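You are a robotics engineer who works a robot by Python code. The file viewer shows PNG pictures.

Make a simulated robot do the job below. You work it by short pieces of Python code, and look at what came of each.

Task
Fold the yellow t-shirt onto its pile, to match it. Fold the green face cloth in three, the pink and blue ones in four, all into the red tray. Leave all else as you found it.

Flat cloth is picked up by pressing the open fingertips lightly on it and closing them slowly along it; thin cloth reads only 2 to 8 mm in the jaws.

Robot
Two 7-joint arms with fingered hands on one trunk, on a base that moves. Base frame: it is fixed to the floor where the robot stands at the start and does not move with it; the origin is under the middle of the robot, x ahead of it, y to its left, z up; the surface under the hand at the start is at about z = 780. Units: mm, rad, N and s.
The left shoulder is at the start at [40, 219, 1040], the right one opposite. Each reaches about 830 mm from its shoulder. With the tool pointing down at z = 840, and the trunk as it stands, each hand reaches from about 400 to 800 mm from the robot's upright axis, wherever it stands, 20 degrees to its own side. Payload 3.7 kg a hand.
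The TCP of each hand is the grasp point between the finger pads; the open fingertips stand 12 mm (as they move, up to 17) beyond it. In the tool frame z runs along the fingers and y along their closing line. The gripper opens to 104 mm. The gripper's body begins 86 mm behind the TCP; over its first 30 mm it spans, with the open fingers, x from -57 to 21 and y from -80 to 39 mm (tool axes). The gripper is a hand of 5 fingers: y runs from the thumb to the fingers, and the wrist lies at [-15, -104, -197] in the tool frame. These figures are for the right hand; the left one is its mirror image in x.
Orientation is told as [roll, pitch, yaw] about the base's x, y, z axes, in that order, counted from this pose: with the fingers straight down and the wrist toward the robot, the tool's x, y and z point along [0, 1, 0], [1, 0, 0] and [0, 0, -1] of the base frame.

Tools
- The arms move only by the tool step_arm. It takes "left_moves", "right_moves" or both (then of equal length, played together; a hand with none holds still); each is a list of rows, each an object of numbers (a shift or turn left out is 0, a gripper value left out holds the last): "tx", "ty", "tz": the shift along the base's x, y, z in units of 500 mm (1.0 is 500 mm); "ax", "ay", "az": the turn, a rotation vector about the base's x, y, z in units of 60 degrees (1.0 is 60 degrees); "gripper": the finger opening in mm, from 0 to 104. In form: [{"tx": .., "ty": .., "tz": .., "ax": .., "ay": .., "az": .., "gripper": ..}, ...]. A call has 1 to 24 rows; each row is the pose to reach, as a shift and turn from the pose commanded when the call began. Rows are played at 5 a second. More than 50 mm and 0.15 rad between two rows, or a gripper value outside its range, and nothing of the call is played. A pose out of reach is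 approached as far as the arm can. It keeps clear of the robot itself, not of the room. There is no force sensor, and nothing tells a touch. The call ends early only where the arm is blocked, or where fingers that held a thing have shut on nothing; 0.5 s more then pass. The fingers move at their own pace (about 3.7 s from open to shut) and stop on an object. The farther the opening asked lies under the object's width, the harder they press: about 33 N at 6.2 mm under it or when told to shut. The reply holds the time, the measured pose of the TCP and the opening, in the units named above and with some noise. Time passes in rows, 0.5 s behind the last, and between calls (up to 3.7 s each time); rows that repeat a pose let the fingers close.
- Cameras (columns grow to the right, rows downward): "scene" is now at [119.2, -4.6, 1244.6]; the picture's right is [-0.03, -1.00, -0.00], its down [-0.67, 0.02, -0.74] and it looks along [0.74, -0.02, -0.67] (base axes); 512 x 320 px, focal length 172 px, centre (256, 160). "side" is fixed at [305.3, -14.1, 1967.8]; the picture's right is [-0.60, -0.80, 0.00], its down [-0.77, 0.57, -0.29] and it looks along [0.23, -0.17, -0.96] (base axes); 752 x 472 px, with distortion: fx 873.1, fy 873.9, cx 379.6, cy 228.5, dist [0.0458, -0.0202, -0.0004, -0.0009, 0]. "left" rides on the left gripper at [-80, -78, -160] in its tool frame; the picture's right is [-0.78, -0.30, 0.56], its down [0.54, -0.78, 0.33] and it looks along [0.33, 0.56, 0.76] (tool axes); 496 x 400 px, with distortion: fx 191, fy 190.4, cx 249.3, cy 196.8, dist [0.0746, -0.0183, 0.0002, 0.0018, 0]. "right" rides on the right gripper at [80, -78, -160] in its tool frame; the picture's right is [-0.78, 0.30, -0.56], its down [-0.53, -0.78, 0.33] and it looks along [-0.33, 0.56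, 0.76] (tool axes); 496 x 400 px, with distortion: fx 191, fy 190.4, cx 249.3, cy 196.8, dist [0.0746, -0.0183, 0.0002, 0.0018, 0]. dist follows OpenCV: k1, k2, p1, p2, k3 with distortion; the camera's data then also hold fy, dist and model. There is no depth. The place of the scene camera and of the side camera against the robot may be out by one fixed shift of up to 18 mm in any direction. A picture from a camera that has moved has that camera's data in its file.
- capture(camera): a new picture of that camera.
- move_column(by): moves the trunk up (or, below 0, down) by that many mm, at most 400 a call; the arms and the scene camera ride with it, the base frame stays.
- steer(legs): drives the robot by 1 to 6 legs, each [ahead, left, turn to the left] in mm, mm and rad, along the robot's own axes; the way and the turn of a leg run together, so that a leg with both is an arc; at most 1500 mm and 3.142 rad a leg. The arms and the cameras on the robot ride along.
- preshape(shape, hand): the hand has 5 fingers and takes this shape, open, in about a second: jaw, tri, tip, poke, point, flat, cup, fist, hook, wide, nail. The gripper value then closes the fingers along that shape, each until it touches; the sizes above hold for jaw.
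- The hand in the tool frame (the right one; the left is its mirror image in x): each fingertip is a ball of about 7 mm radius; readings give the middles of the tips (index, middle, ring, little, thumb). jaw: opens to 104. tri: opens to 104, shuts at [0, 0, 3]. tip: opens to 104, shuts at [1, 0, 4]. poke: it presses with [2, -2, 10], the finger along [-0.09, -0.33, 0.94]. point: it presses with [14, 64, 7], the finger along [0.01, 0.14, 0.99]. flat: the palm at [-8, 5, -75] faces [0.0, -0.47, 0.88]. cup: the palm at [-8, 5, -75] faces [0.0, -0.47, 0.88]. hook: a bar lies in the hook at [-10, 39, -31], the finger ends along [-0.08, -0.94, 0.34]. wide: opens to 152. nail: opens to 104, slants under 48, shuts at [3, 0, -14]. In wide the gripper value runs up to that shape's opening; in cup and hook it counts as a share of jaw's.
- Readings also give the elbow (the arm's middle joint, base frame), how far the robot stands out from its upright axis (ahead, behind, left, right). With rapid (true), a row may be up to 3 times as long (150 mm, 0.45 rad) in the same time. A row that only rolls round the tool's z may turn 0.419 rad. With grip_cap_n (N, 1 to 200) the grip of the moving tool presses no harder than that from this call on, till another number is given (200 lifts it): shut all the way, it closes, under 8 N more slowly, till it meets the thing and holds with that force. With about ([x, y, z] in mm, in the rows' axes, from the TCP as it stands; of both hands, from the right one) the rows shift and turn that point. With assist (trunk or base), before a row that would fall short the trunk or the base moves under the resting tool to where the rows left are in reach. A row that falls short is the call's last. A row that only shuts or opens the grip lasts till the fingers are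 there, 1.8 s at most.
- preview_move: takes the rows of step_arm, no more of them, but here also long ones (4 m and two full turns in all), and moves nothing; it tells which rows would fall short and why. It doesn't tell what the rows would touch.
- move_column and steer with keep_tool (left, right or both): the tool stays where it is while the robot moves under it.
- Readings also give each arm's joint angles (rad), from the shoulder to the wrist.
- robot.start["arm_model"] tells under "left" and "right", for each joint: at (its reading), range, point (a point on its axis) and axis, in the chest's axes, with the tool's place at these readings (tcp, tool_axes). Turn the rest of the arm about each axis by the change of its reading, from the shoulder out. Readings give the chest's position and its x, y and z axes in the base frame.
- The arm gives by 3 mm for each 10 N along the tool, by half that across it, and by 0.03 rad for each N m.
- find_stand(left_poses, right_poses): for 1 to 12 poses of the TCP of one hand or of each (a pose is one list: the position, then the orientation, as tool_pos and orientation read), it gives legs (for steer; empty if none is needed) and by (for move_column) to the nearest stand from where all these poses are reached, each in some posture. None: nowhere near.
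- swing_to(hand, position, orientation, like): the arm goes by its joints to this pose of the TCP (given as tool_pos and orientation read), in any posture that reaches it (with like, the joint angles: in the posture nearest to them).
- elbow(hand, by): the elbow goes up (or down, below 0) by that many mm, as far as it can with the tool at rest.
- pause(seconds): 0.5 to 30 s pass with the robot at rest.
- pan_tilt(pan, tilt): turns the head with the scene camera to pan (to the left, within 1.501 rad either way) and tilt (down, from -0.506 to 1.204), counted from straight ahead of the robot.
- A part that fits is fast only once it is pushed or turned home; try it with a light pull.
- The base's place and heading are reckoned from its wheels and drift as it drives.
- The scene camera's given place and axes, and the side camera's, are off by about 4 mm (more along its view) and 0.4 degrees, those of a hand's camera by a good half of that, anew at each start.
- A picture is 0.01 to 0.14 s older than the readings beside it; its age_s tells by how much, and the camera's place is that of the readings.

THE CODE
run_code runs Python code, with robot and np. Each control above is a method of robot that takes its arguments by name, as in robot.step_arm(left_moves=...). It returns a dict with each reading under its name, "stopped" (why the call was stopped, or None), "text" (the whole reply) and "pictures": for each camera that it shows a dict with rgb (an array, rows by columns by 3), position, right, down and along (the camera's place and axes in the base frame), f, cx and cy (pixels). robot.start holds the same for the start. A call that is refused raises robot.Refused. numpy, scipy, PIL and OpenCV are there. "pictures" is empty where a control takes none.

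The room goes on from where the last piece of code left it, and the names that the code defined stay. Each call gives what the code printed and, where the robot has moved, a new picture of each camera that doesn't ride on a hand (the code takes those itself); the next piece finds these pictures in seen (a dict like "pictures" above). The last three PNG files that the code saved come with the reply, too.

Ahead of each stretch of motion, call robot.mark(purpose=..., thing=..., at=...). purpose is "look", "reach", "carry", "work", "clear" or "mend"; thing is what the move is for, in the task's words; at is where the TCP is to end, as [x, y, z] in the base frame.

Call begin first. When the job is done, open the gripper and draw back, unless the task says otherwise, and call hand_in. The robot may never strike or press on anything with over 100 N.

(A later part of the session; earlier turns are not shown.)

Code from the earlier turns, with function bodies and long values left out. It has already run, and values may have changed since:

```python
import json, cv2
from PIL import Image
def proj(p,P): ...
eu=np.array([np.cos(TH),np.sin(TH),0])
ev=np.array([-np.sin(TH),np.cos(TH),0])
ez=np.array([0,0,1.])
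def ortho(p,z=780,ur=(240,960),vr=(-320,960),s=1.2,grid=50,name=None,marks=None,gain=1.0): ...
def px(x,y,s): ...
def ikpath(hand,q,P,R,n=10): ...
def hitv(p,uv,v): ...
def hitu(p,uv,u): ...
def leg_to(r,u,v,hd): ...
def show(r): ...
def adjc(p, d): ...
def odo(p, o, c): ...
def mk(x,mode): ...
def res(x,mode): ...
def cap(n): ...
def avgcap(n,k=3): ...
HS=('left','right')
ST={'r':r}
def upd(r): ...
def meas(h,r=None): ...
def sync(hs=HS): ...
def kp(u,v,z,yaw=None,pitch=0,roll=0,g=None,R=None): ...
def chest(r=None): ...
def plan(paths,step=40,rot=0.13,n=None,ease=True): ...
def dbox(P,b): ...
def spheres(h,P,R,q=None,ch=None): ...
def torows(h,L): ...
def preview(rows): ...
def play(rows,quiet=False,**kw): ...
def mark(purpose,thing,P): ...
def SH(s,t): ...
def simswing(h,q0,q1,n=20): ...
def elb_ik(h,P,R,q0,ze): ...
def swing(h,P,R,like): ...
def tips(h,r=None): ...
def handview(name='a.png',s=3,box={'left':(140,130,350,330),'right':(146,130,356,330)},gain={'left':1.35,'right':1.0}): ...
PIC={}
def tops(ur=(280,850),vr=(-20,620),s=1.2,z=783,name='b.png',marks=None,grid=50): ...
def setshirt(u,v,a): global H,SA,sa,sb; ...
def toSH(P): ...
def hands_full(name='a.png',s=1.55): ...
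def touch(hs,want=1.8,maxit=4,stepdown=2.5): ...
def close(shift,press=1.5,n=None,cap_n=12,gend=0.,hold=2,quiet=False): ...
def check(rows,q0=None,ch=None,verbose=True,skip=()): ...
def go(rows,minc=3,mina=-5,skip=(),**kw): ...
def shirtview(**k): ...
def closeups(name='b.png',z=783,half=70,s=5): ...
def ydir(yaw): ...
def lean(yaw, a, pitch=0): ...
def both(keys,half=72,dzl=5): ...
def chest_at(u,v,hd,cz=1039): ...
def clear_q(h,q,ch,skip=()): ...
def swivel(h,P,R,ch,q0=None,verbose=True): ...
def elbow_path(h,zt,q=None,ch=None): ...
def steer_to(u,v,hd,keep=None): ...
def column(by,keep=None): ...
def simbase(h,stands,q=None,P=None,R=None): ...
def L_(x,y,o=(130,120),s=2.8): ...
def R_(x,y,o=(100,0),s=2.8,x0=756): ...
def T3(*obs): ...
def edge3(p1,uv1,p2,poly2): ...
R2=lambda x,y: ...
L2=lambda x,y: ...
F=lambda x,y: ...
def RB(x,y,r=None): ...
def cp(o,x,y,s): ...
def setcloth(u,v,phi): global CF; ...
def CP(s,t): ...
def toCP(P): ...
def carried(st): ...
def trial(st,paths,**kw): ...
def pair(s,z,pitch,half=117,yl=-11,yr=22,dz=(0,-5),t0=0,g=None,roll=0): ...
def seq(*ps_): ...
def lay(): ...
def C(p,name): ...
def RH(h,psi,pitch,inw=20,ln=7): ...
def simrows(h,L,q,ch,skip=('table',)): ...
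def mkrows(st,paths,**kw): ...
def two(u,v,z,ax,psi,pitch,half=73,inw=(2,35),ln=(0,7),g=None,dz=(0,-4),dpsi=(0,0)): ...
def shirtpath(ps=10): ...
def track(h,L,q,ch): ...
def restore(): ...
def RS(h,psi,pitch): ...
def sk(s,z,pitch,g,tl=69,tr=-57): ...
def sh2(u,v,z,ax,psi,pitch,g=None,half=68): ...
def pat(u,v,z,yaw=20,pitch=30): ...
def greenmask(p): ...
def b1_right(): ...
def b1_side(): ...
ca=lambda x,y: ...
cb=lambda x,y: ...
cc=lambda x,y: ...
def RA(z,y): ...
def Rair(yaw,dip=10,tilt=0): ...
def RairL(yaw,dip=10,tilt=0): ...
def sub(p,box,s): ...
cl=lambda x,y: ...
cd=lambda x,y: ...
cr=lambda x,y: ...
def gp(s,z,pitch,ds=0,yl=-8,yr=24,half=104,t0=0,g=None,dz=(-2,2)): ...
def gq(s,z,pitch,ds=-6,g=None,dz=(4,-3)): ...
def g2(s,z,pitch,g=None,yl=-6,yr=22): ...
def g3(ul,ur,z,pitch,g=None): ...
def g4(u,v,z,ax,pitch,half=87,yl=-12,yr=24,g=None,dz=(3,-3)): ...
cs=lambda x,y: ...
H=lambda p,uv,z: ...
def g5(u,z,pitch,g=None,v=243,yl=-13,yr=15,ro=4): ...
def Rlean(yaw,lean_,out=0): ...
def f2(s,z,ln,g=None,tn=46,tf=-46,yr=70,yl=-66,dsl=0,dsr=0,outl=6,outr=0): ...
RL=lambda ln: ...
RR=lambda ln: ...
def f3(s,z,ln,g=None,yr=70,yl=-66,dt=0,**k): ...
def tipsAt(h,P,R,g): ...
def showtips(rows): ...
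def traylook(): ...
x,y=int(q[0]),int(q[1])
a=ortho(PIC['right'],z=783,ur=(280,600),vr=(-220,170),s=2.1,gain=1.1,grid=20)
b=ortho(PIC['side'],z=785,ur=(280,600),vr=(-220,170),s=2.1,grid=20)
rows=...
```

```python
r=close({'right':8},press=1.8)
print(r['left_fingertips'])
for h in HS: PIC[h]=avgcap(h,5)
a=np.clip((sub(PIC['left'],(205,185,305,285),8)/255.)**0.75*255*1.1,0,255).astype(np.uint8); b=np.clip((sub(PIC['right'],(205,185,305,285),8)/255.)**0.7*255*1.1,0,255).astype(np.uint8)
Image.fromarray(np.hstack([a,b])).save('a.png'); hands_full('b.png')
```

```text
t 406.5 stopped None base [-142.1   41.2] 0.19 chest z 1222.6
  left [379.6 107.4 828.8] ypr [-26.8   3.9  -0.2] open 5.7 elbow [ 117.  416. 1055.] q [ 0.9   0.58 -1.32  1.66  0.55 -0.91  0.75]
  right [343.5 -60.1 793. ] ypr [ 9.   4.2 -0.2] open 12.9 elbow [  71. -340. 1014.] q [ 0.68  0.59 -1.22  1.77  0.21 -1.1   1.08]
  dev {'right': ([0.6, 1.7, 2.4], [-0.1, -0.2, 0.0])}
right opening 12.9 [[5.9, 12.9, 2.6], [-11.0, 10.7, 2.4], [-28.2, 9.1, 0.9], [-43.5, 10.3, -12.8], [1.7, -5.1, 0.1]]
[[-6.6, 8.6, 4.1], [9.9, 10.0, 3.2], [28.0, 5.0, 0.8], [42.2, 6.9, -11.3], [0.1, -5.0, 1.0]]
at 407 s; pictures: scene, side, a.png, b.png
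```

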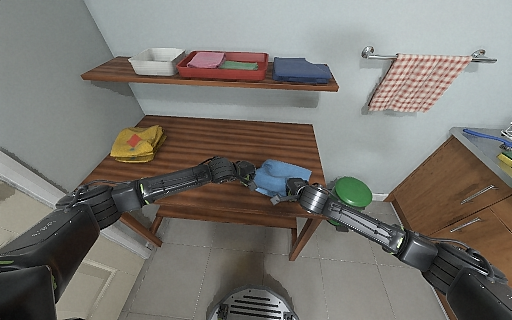

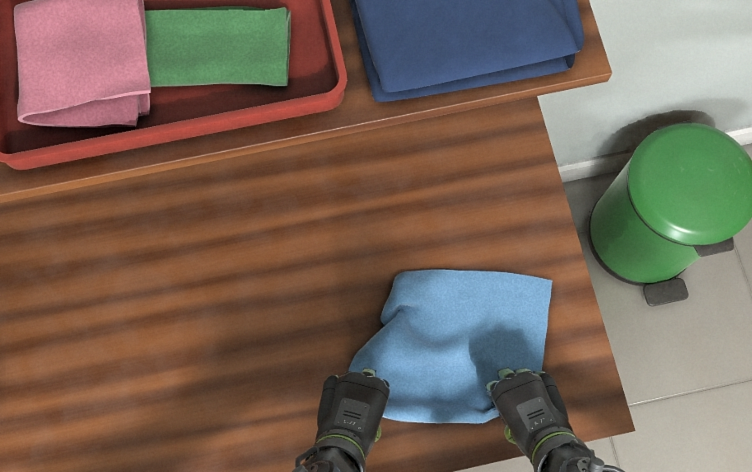

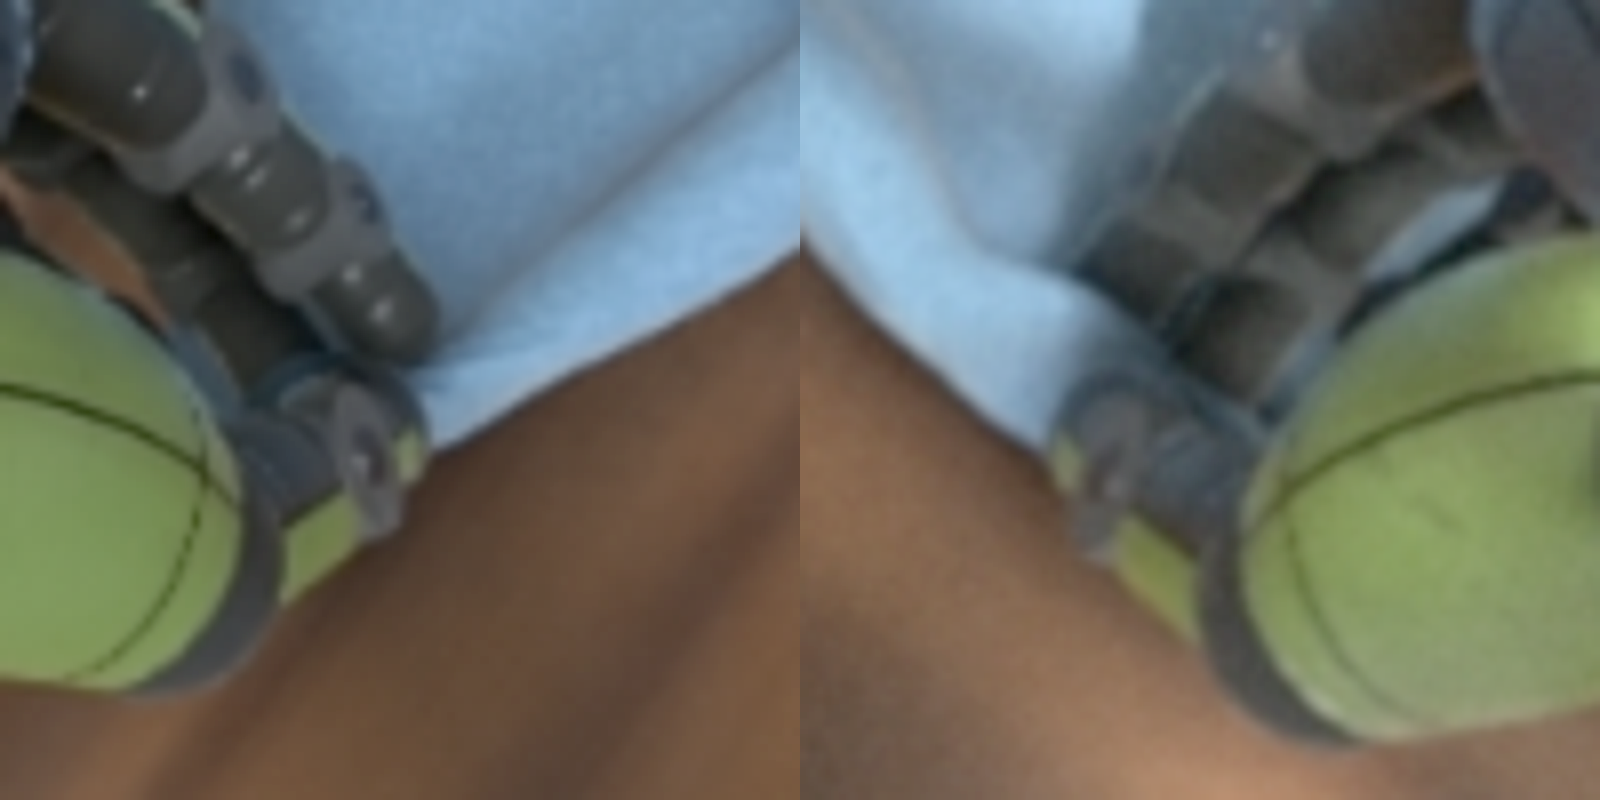

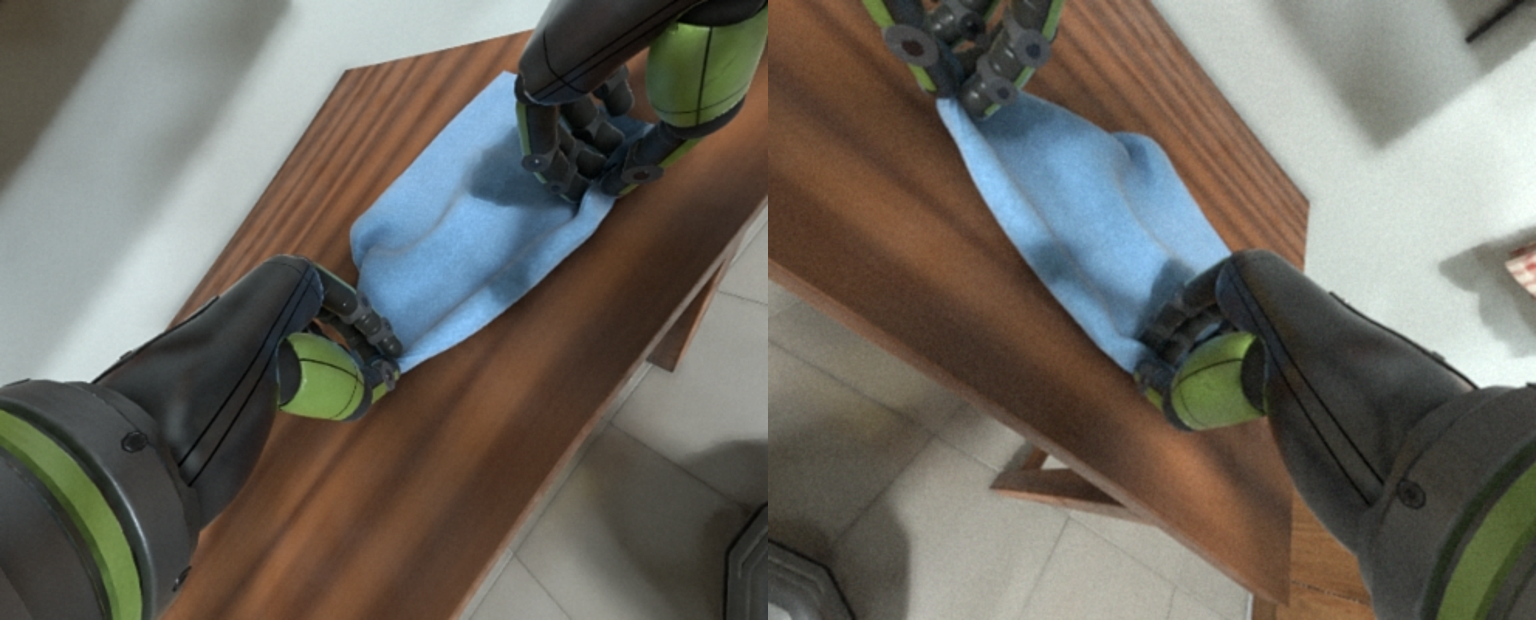

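```python
setcloth(0,35,0)
def bp(u,z,pitch,half=88,ds=0,yl=-17,yr=20,g=None,t0=0,dz=(3,-3)):
    return {'left':kp(u+ds,35+t0+half,z+dz[0],yl,pitch,g=g),'right':kp(u-ds,35+t0-half,z+dz[1],yr,pitch,g=g)}
Kk=seq({'left':kp(380,108,842,-26,4),'right':kp(347,-62,826,10,4)},bp(360,910,6,half=87,ds=9,t0=-7,yl=-22,yr=15),bp(335,1000,10,ds=2,t0=-2),bp(300,1072,14))
rows=plan(Kk,step=[13,24,28,26])
mark('work','blue face cloth',(300,35,1072))
r=go(rows)
hands_full('a.png'); PIC['scene']=avgcap('scene',3); Image.fromarray(sub(PIC['scene'],(180,100,340,250),6)).save('b.png')
```

```text
left 13 rows; ik err 0.1 margin 0.17 j 4 q [ 1.18  0.71 -1.07  2.34  0.68 -1.58  1.09] elbow [ 137.  454. 1135.] {}
right 13 rows; ik err 0.1 margin 0.17 j 4 q [ 1.09  0.76 -0.98  2.35  0.71 -1.5   0.97] elbow [ 115. -384. 1121.] {}
between arms 18 ('cam', 'cam', 2)
t 410.4 stopped None base [-142.1   41.2] 0.19 chest z 1222.5
  left [ 299.5  123.2 1075.3] ypr [-16.9  14.    0. ] open 3.8 elbow [ 134.  453. 1136.] q [ 1.18  0.71 -1.06  2.35  0.69 -1.58  1.09]
  right [ 300.1  -52.3 1068.7] ypr [20.  13.6 -0.2] open 12.2 elbow [ 117. -381. 1120.] q [ 1.09  0.74 -0.98  2.34  0.71 -1.52  0.97]
  dev {'left': ([-0.5, 0.2, 0.3], [0.0, 0.0, 0.1]), 'right': ([0.1, 0.7, -0.3], [-0.3, 0.3, -0.0])}
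at 412 s; pictures: scene, side, a.png, b.png
```

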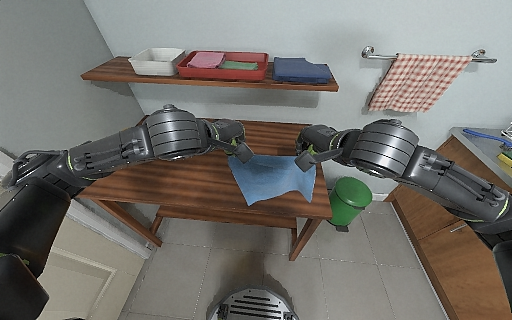

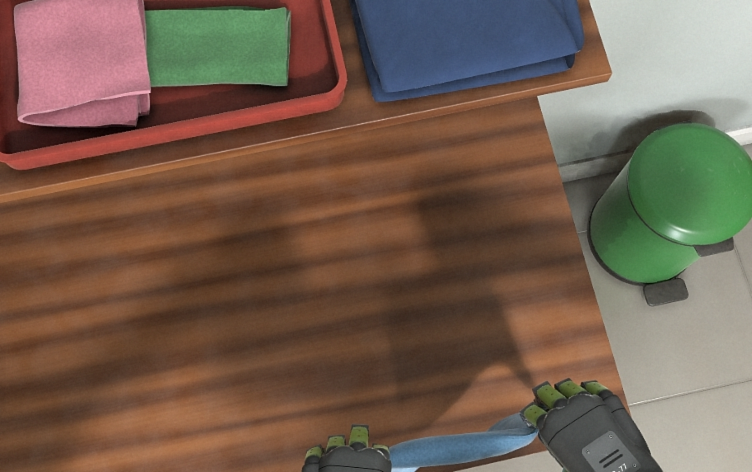

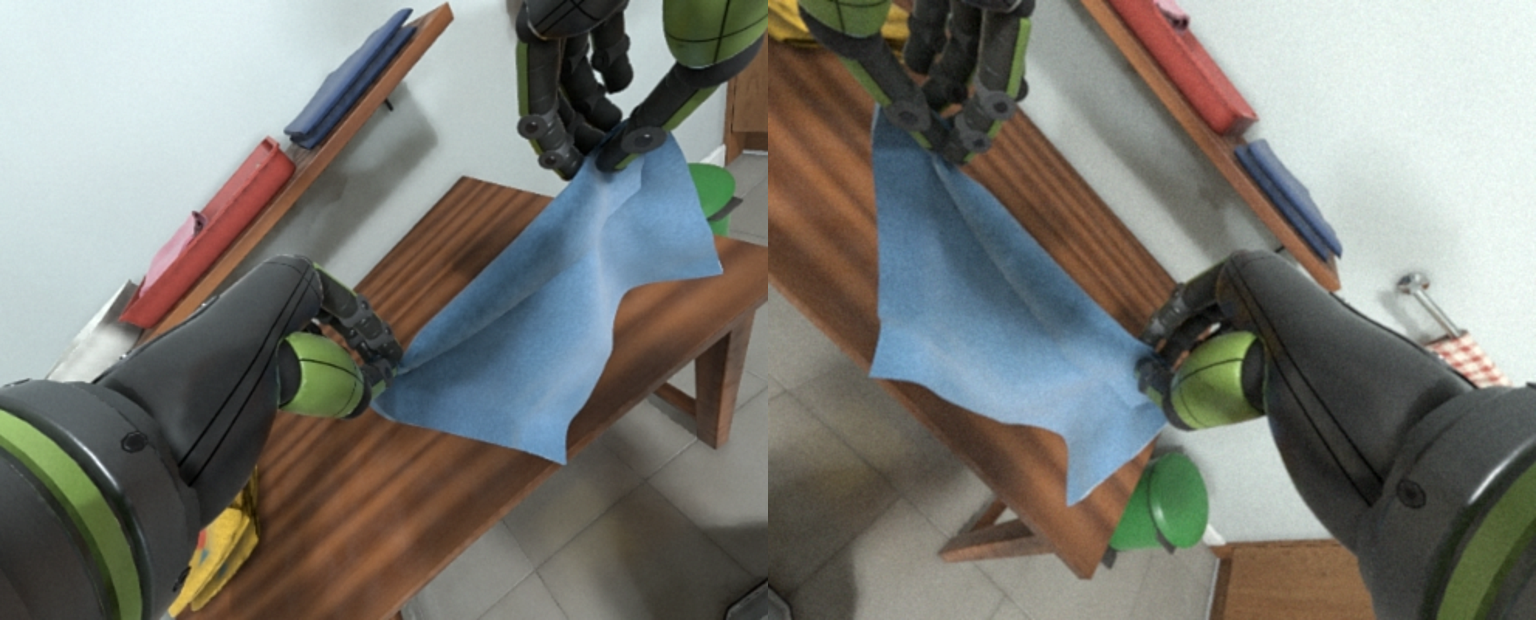

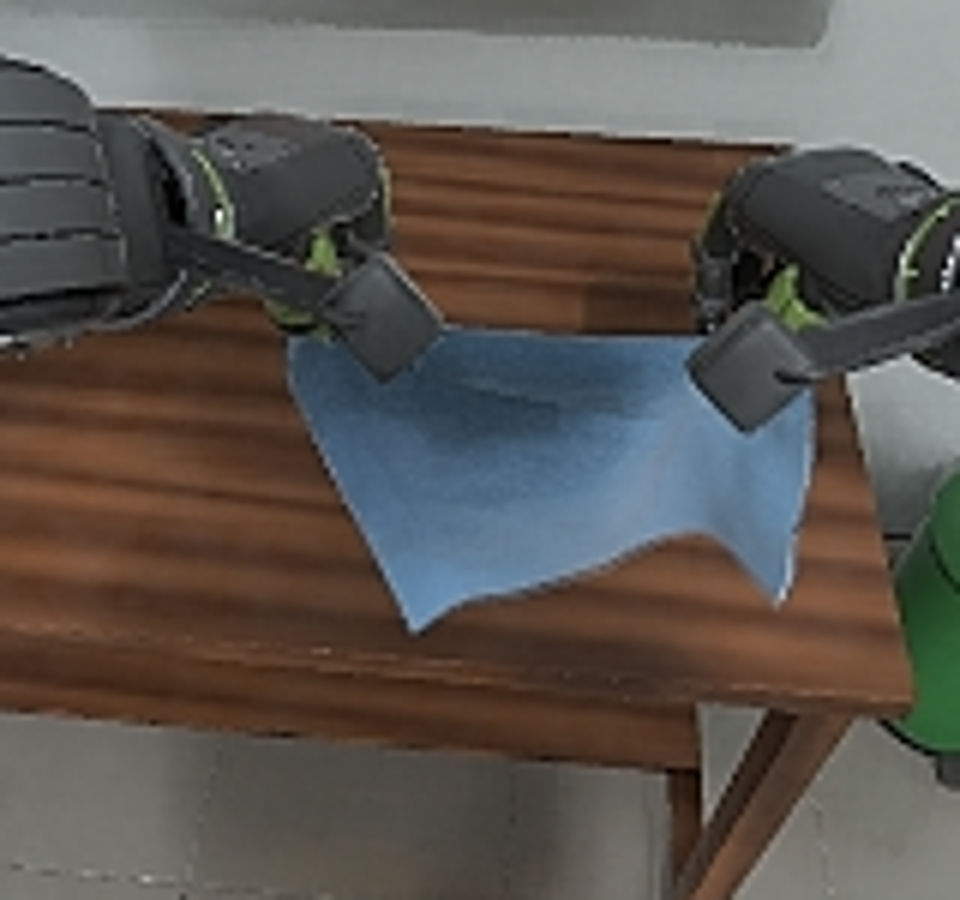

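```python
S=PIC['scene']; L=PIC['left']; Rr=PIC['right']
print('LB',T3((S,cp((180,100),413,632,6)),(L,px(566,464,1.55)),(Rr,px(870-768,376,1.55))))
print('RB',T3((S,cp((180,100),781,604,6)),(L,px(722,273,1.55)),(Rr,px(1069-768,505,1.55))))
print('LT',T3((S,cp((180,100),289,340,6)),(Rr,px(877-768,104,1.55))))
print('RT',T3((S,cp((180,100),812,390,6)),(L,px(672,132,1.55))))
print(ST['r']['left_fingertips'],ST['r']['right_fingertips'])
for h in HS: PIC[h]=avgcap(h,5)
a=np.clip((sub(PIC['left'],(205,185,305,285),8)/255.)**0.75*255*1.1,0,255).astype(np.uint8); b=np.clip((sub(PIC['right'],(55,40,155,140),8)/255.)**0.7*255*1.1,0,255).astype(np.uint8)
Image.fromarray(np.hstack([a,b])).save('a.png')
a=np.clip((sub(PIC['left'],(345,50,445,150),8)/255.)**0.75*255*1.1,0,255).astype(np.uint8); b=np.clip((sub(PIC['right'],(205,185,305,285),8)/255.)**0.7*255*1.1,0,255).astype(np.uint8)
Image.fromarray(np.hstack([a,b])).save('b.png')
```

```text
LB (array([258.9,  92.9, 855.7]), [3.2, 2.0, 4.2])
RB (array([ 282.3, -114.1,  888.8]), [2.2, 3.3, 3.9])
LT (array([ 284.5,  147.2, 1071.3]), [0.5, 0.5])
RT (array([ 299.4,  -90.3, 1049.9]), [1.2, 1.2])
[[-6.1, 5.7, 3.5], [11.2, 11.0, 3.6], [27.8, 3.9, 1.7], [42.9, 6.8, -11.7], [1.3, -1.6, -0.2]] [[5.4, 13.2, 2.5], [-10.9, 9.8, 2.3], [-28.4, 9.6, -0.2], [-43.5, 10.3, -12.8], [1.4, -4.0, -0.4]]
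at 413 s; pictures: a.png, b.png
```

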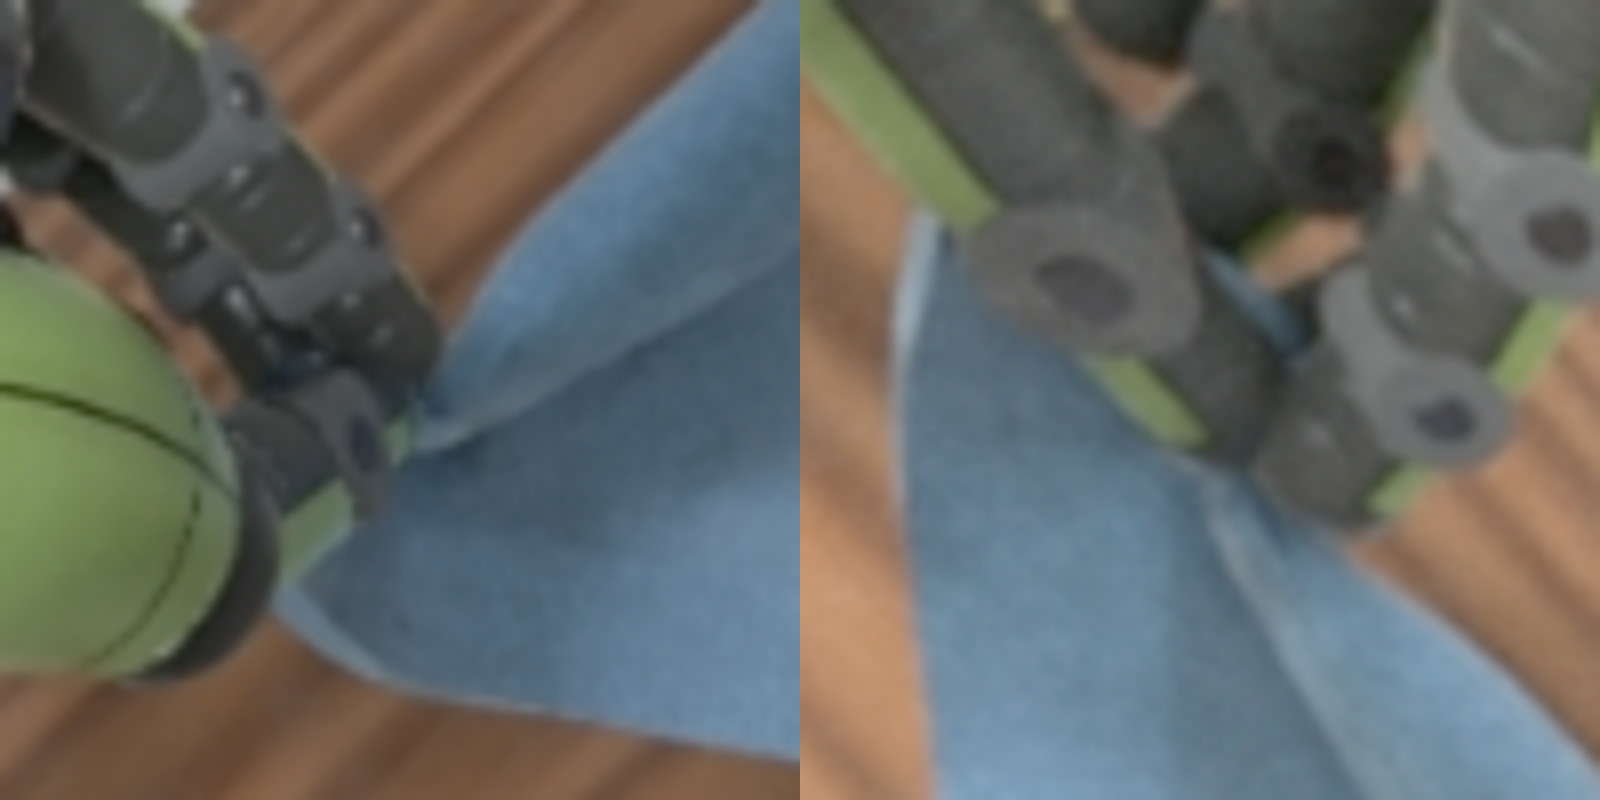

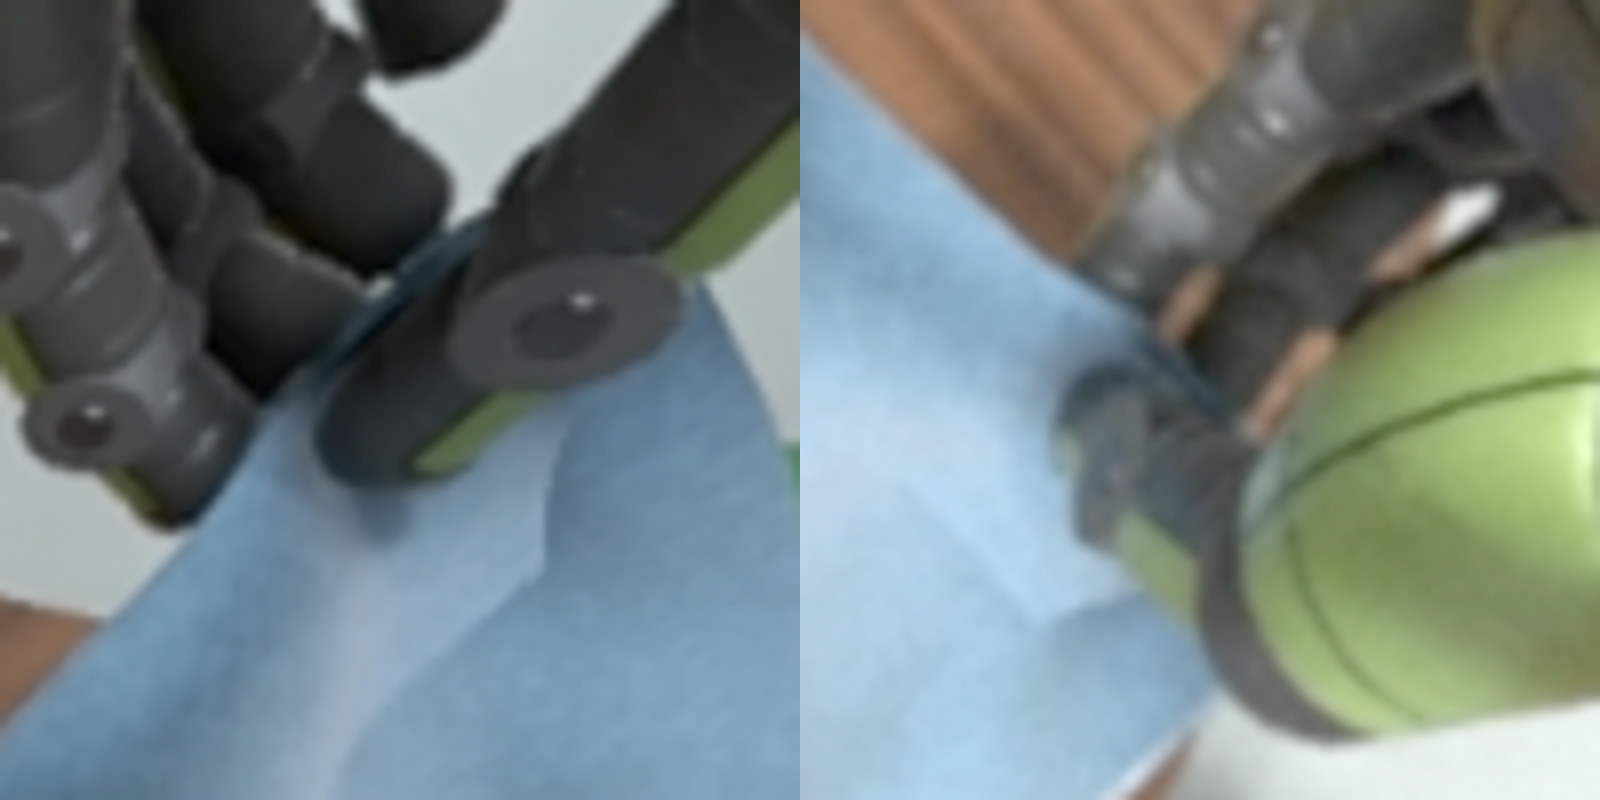

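```python
for n in ('left','right','side','scene'): PIC[n]=avgcap(n,5)
a=np.clip(sub(PIC['left'],(220,60,490,320),3)*1.1,0,255).astype(np.uint8); b=np.clip(sub(PIC['right'],(45,55,285,340),3)*1.1,0,255).astype(np.uint8)[:780]
b2=np.clip(sub(PIC['right'],(45,80,285,340),3)*1.1,0,255).astype(np.uint8)
Image.fromarray(np.hstack([a,b2])).save('a.png')
Image.fromarray(sub(PIC['scene'],(215,140,325,220),11)).save('b.png'); Image.fromarray(sub(PIC['side'],(360,390,580,472),6)).save('c.png')
```

```text
at 413 s; pictures: a.png, b.png, c.png
```

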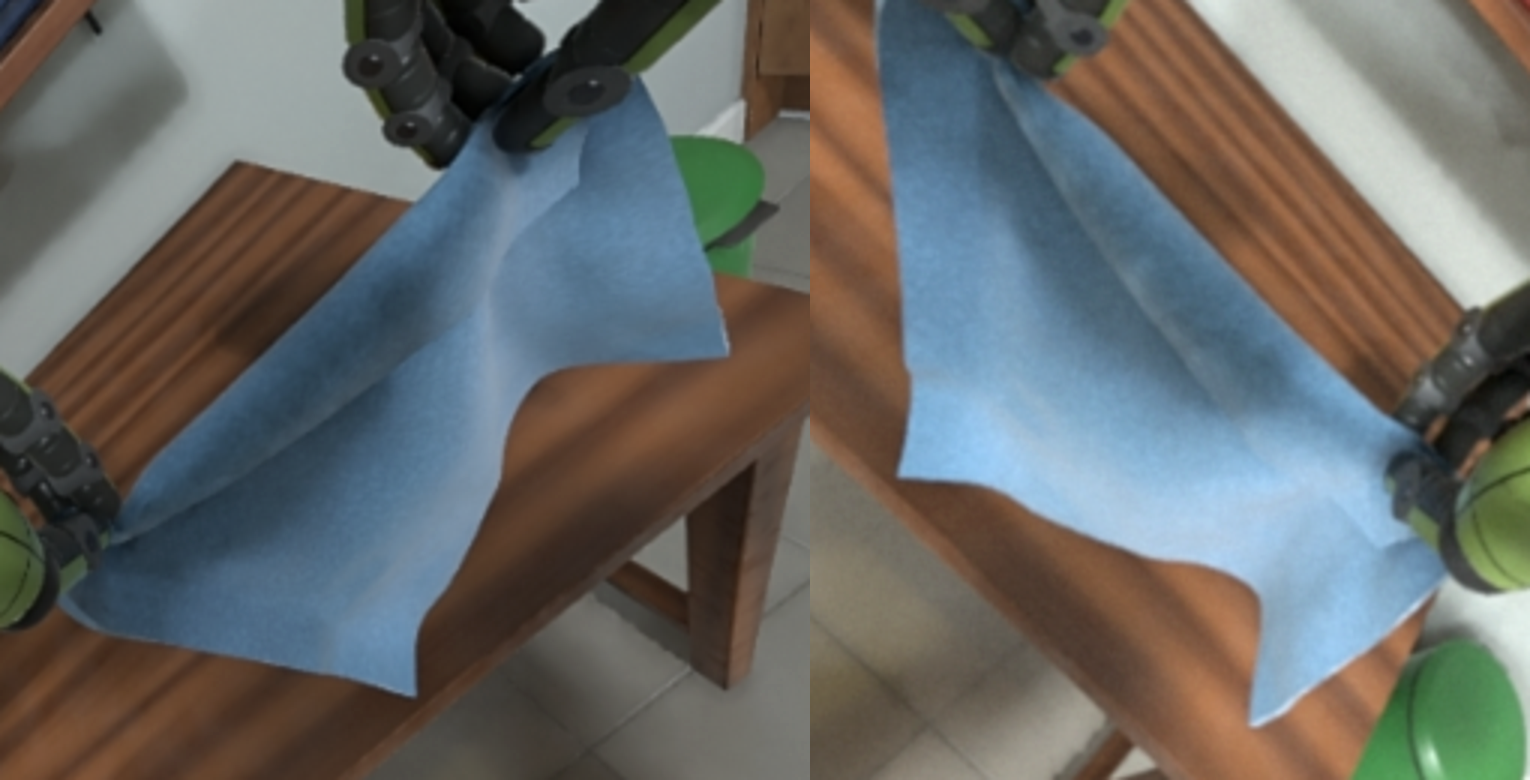

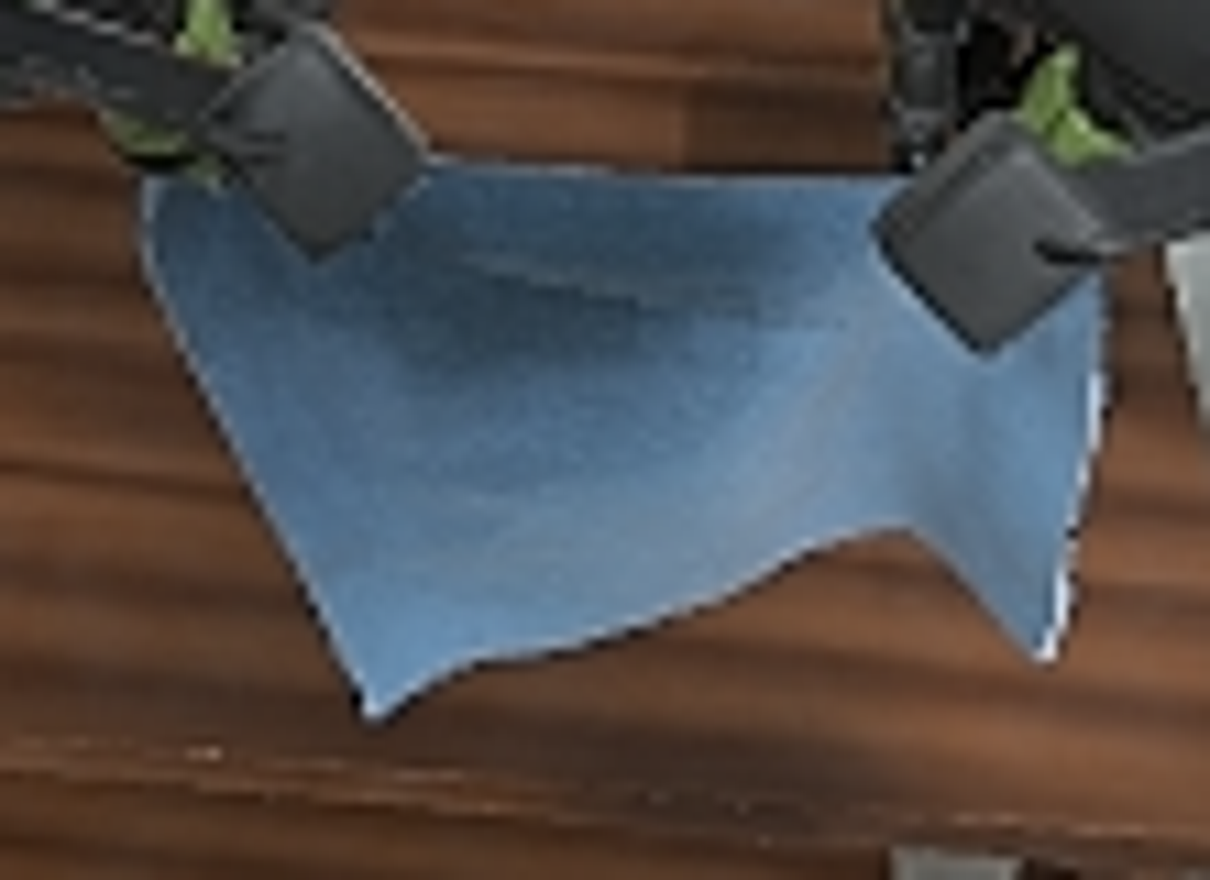

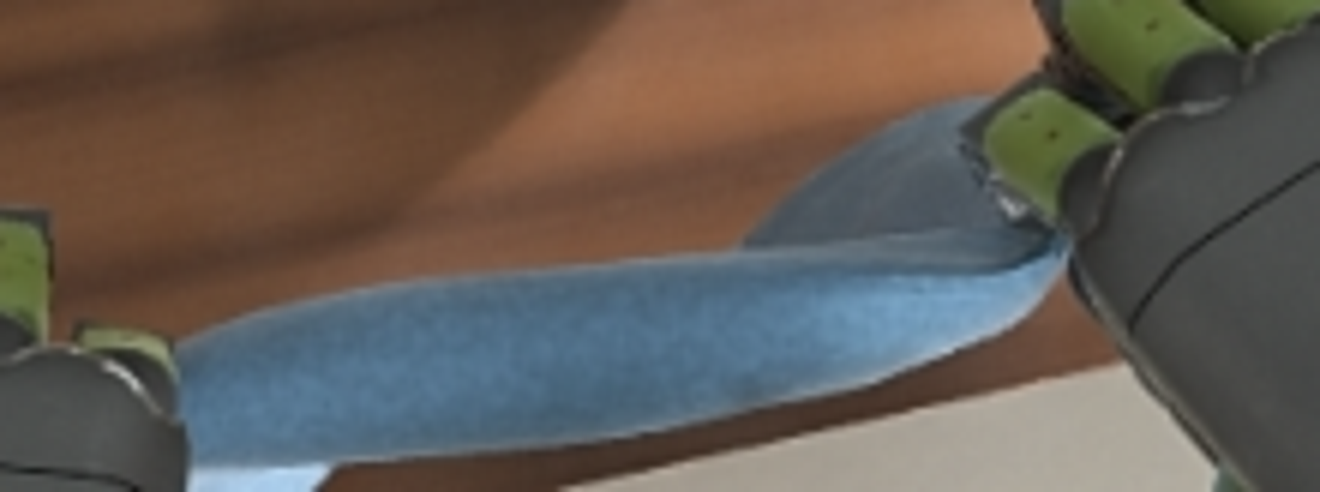

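```python
S=PIC['scene']; L=PIC['left']; Rr=PIC['right']; D=PIC['side']
sc=lambda x,y:(S,cp((215,140),x,y,11)); lc=lambda x,y:(L,cp((220,60),x,y,3)); rc=lambda x,y:(Rr,cp((45,80),x-810,y,3)); dc=lambda x,y:(D,cp((360,390),x,y,6))
print('LB',T3(sc(372,720),lc(416,696),rc(898,477)))
print('RB',T3(sc(1048,662),lc(728,356),rc(1252,726)))
print('flute',T3(sc(895,522),lc(545,375),rc(1235,575)))
print('left kink low',T3(lc(325,672),rc(910,372)))
# vertical-plane views
def front(p,u,vr=(-160,200),zr=(830,1110),s=2.6):
    W=int((vr[1]-vr[0])*s); Hh=int((zr[1]-zr[0])*s)
    vv,zz=np.meshgrid(vr[1]-(np.arange(W)+.5)/s,zr[1]-(np.arange(Hh)+.5)/s)
    P=u*eu+vv.reshape(-1,1)*ev+zz.reshape(-1,1)*ez
    q=proj(p,P).reshape(Hh,W,2).astype(np.float32); im=cv2.remap(p['rgb'],q[...,0],q[...,1],cv2.INTER_CUBIC); ov=im.copy()
    for z in range(840,1110,20): y=int((zr[1]-z)*s); cv2.line(ov,(0,y),(W,y),(255,255,255),1); cv2.putText(im,str(z),(2,y-2),0,.4,(0,255,255),1)
    for v in range(-160,200,20): x=int((vr[1]-v)*s); cv2.line(ov,(x,0),(x,Hh),(255,255,255),1); cv2.putText(im,str(v),(x+2,Hh-4),0,.4,(0,255,255),1)
    return cv2.addWeighted(im,.8,ov,.2,0)
Image.fromarray(np.hstack([front(S,290),front(Rr,290)])).save('a.png')
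a=np.clip(sub(Rr,(50,40,150,200),6)*1.3,0,255).astype(np.uint8); b=np.clip(sub(L,(215,215,335,305),8)*1.3,0,255).astype(np.uint8)
Image.fromarray(a).save('b.png'); Image.fromarray(b).save('c.png')
```

```text
LB (array([274.7,  95.7, 830.8]), [0.8, 2.1, 2.4])
RB (array([ 285.1, -112.7,  884.6]), [1.3, 1.9, 2.7])
flute (array([314.6, -58. , 913.6]), [5.5, 3.7, 5.4])
left kink low (array([288.3, 117.7, 891.1]), [2.2, 2.2])
at 413 s; pictures: a.png, b.png, c.png
```

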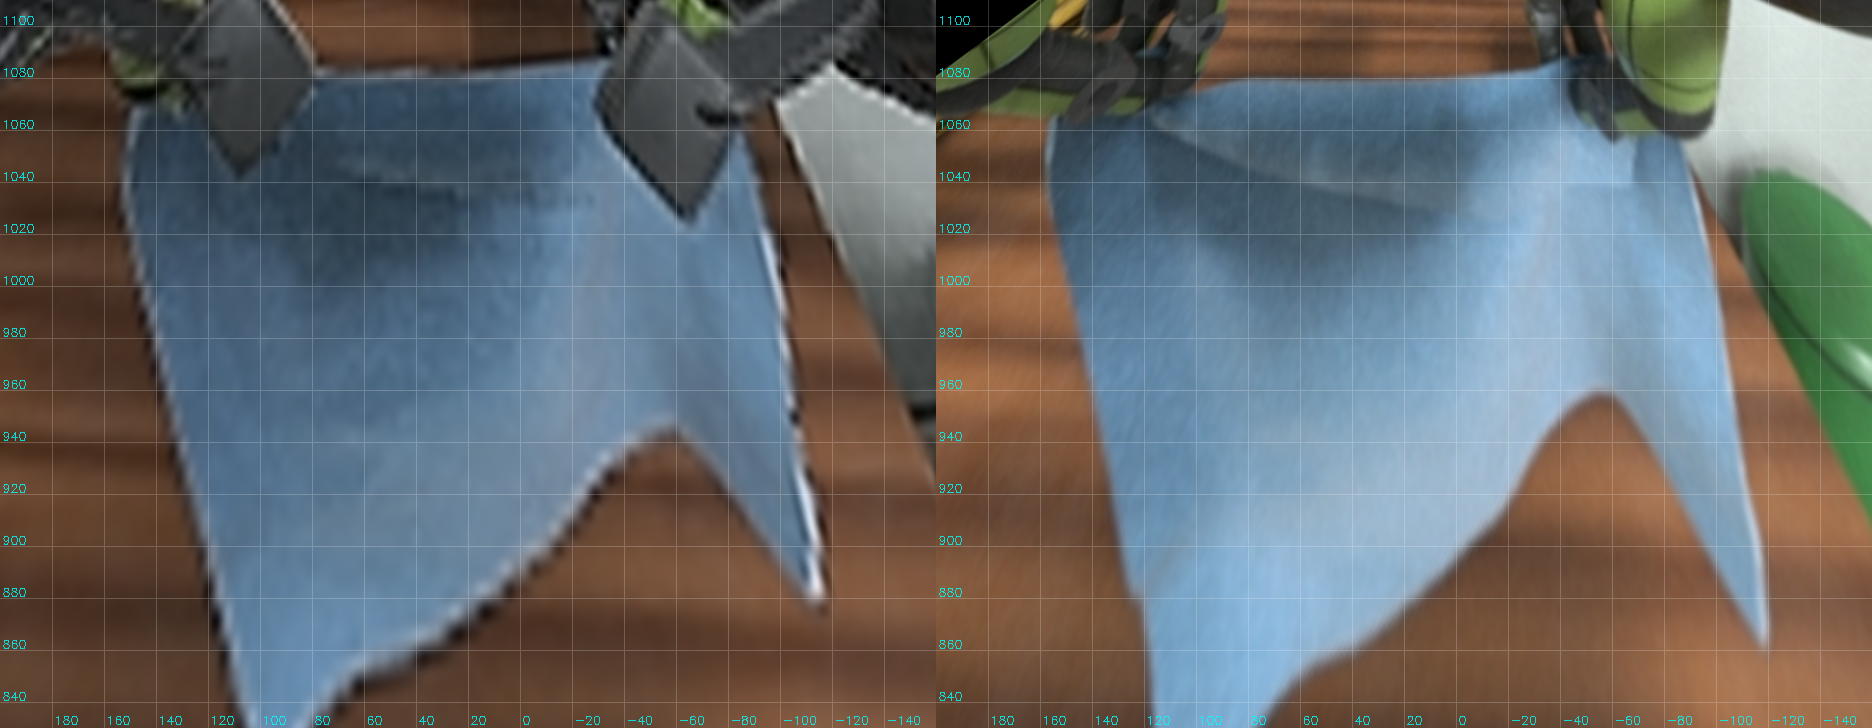

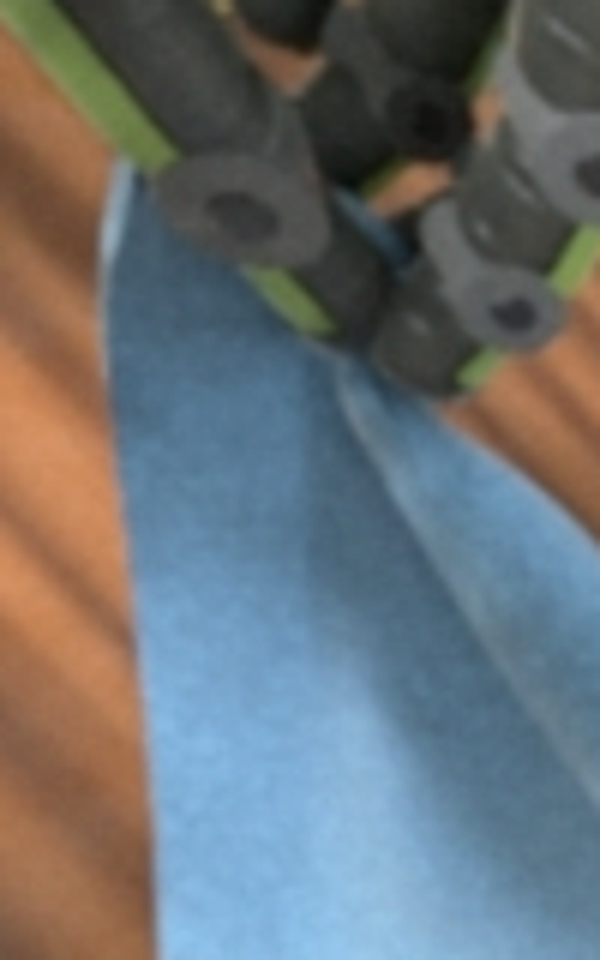

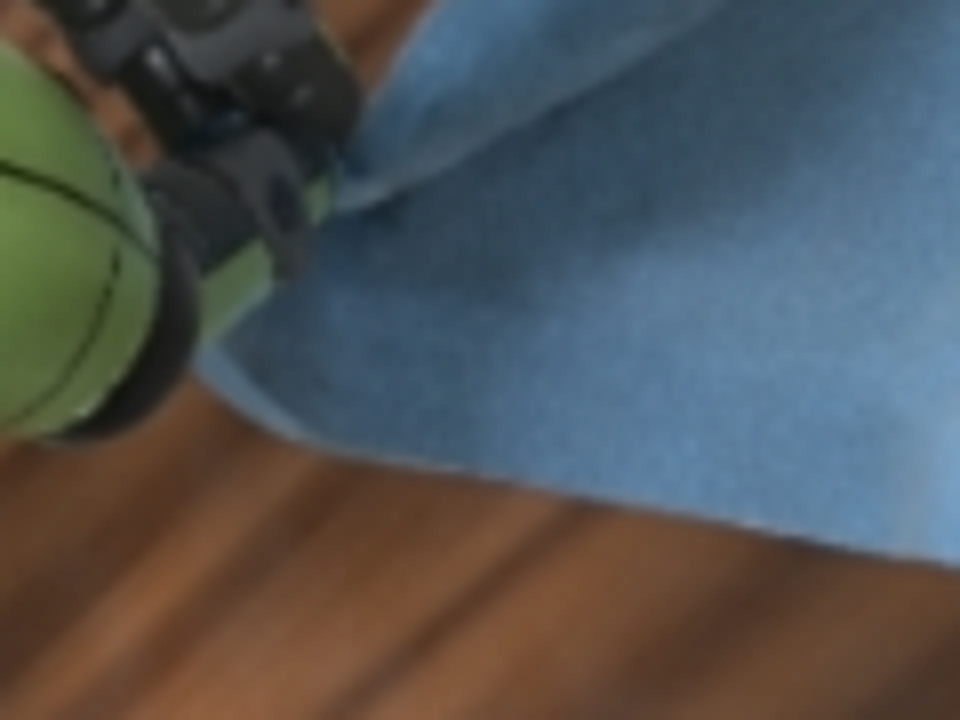

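```python
print('flap corner',T3(lc(580,185),rc(1405,540)))
def lp(uL,zL,du,dz,pitch,yl=-17,yr=20,vL=123,w=172):
    return {'left':kp(uL,vL,zL+3,yl,pitch),'right':kp(uL-du,vL-w,zL-3-dz,yr,pitch)}
Kk=seq(lp(272,1068,0,18,15,w=174),lp(252,1030,0,38,16),lp(256,985,0,42,15),lp(330,945,14,39,12),lp(440,872,37,19,6),lp(562,832,42,8,2))
rows=plan(Kk,step=[18,20,20,22,24,22])
c=check(rows); print([round(np.linalg.norm(a[0]-b[0]-[0,0,6])) for a,b in zip(rows['left'],rows['right'])])
```

```text
flap corner (array([ 314.6,  -80.9, 1016.3]), [3.4, 3.4])
left 23 rows; ik err 19.0 margin 0.03 j 4 q [ 1.1   0.05 -0.95  0.51  0.77 -0.74  0.11] elbow [ 187.  260. 1088.] {}
right 23 rows; ik err 4.1 margin 0.03 j 4 q [ 1.07  0.27 -1.28  0.89  0.88 -0.72  0.36] elbow [ 173. -244. 1079.] {}
between arms 27 ('cam', 'cam', 22)
[175, 175, 175, 175, 176, 177, 177, 177, 177, 177, 177, 177, 177, 176, 176, 177, 177, 177, 177, 178, 178, 177, 177]
at 413 s; pictures: none, as the robot has not moved
```

```python
for p in (2,6):
    Kk=seq(lp(275,1062,0,18,p+4,w=174,yl=-18,yr=21),lp(256,1025,0,38,p,yl=-19,yr=22),lp(259,985,0,42,p,yl=-19,yr=22),lp(330,945,14,39,6),lp(440,872,37,19,6),lp(560,832,42,8,5))
    rows=plan(Kk,step=[18,20,20,22,24,22]); c=check(rows)
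```

```text
left 23 rows; ik err 0.2 margin 0.15 j 4 q [ 1.13  0.15 -1.26  0.64  0.91 -0.65  0.3 ] elbow [ 188.  288. 1092.] {}
right 23 rows; ik err 0.0 margin 0.15 j 4 q [ 1.03  0.3  -1.23  0.96  0.79 -0.7   0.41] elbow [ 164. -255. 1069.] {}
between arms 30 ('cam', 'cam', 1)
left 23 rows; ik err 0.2 margin 0.1 j 4 q [ 1.13  0.15 -1.26  0.64  0.91 -0.65  0.3 ] elbow [ 188.  288. 1092.] {}
right 23 rows; ik err 0.0 margin 0.11 j 4 q [ 1.03  0.3  -1.24  0.96  0.79 -0.7   0.41] elbow [ 164. -255. 1069.] {}
between arms 31 ('cam', 'cam', 22)
at 413 s; pictures: none, as the robot has not moved
```

```python
p=2
Kk=seq(lp(275,1062,0,18,p+4,w=174,yl=-18,yr=21),lp(256,1025,0,38,p,yl=-19,yr=22),lp(259,985,0,42,p,yl=-19,yr=22),lp(330,945,14,39,6),lp(440,872,37,19,6),lp(555,832,42,8,5))
rows=plan(Kk,step=[16,18,18,22,24,22])
mark('work','blue face cloth',(555,123,835))
r=go(rows)
hands_full('a.png'); tops(ur=(260,620),vr=(-160,220),s=1.9,name='c.png',grid=20)
```

```text
left 23 rows; ik err 0.2 margin 0.15 j 4 q [ 1.12  0.17 -1.26  0.7   0.88 -0.66  0.34] elbow [ 186.  296. 1090.] {}
right 23 rows; ik err 0.0 margin 0.15 j 4 q [ 1.02  0.32 -1.23  1.    0.77 -0.71  0.43] elbow [ 162. -259. 1067.] {}
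between arms 30 ('cam', 'cam', 2)
t 418.3 stopped None base [-142.1   41.2] 0.19 chest z 1222.7
  left [555.  122.8 834.8] ypr [-16.8   5.1   0. ] open 3.8 elbow [ 182.  300. 1087.] q [ 1.1   0.19 -1.24  0.74  0.84 -0.68  0.36]
  right [514.2 -49.  820.1] ypr [20.   5.3 -0. ] open 8.0 elbow [ 158. -262. 1064.] q [ 1.    0.32 -1.21  1.01  0.74 -0.72  0.44]
  dev {'left': ([0.0, -0.2, -0.2], [-0.0, -0.1, 0.2]), 'right': ([1.2, 0.0, -0.9], [0.1, -0.3, 0.0])}
at 418 s; pictures: scene, side, a.png, c.png
```

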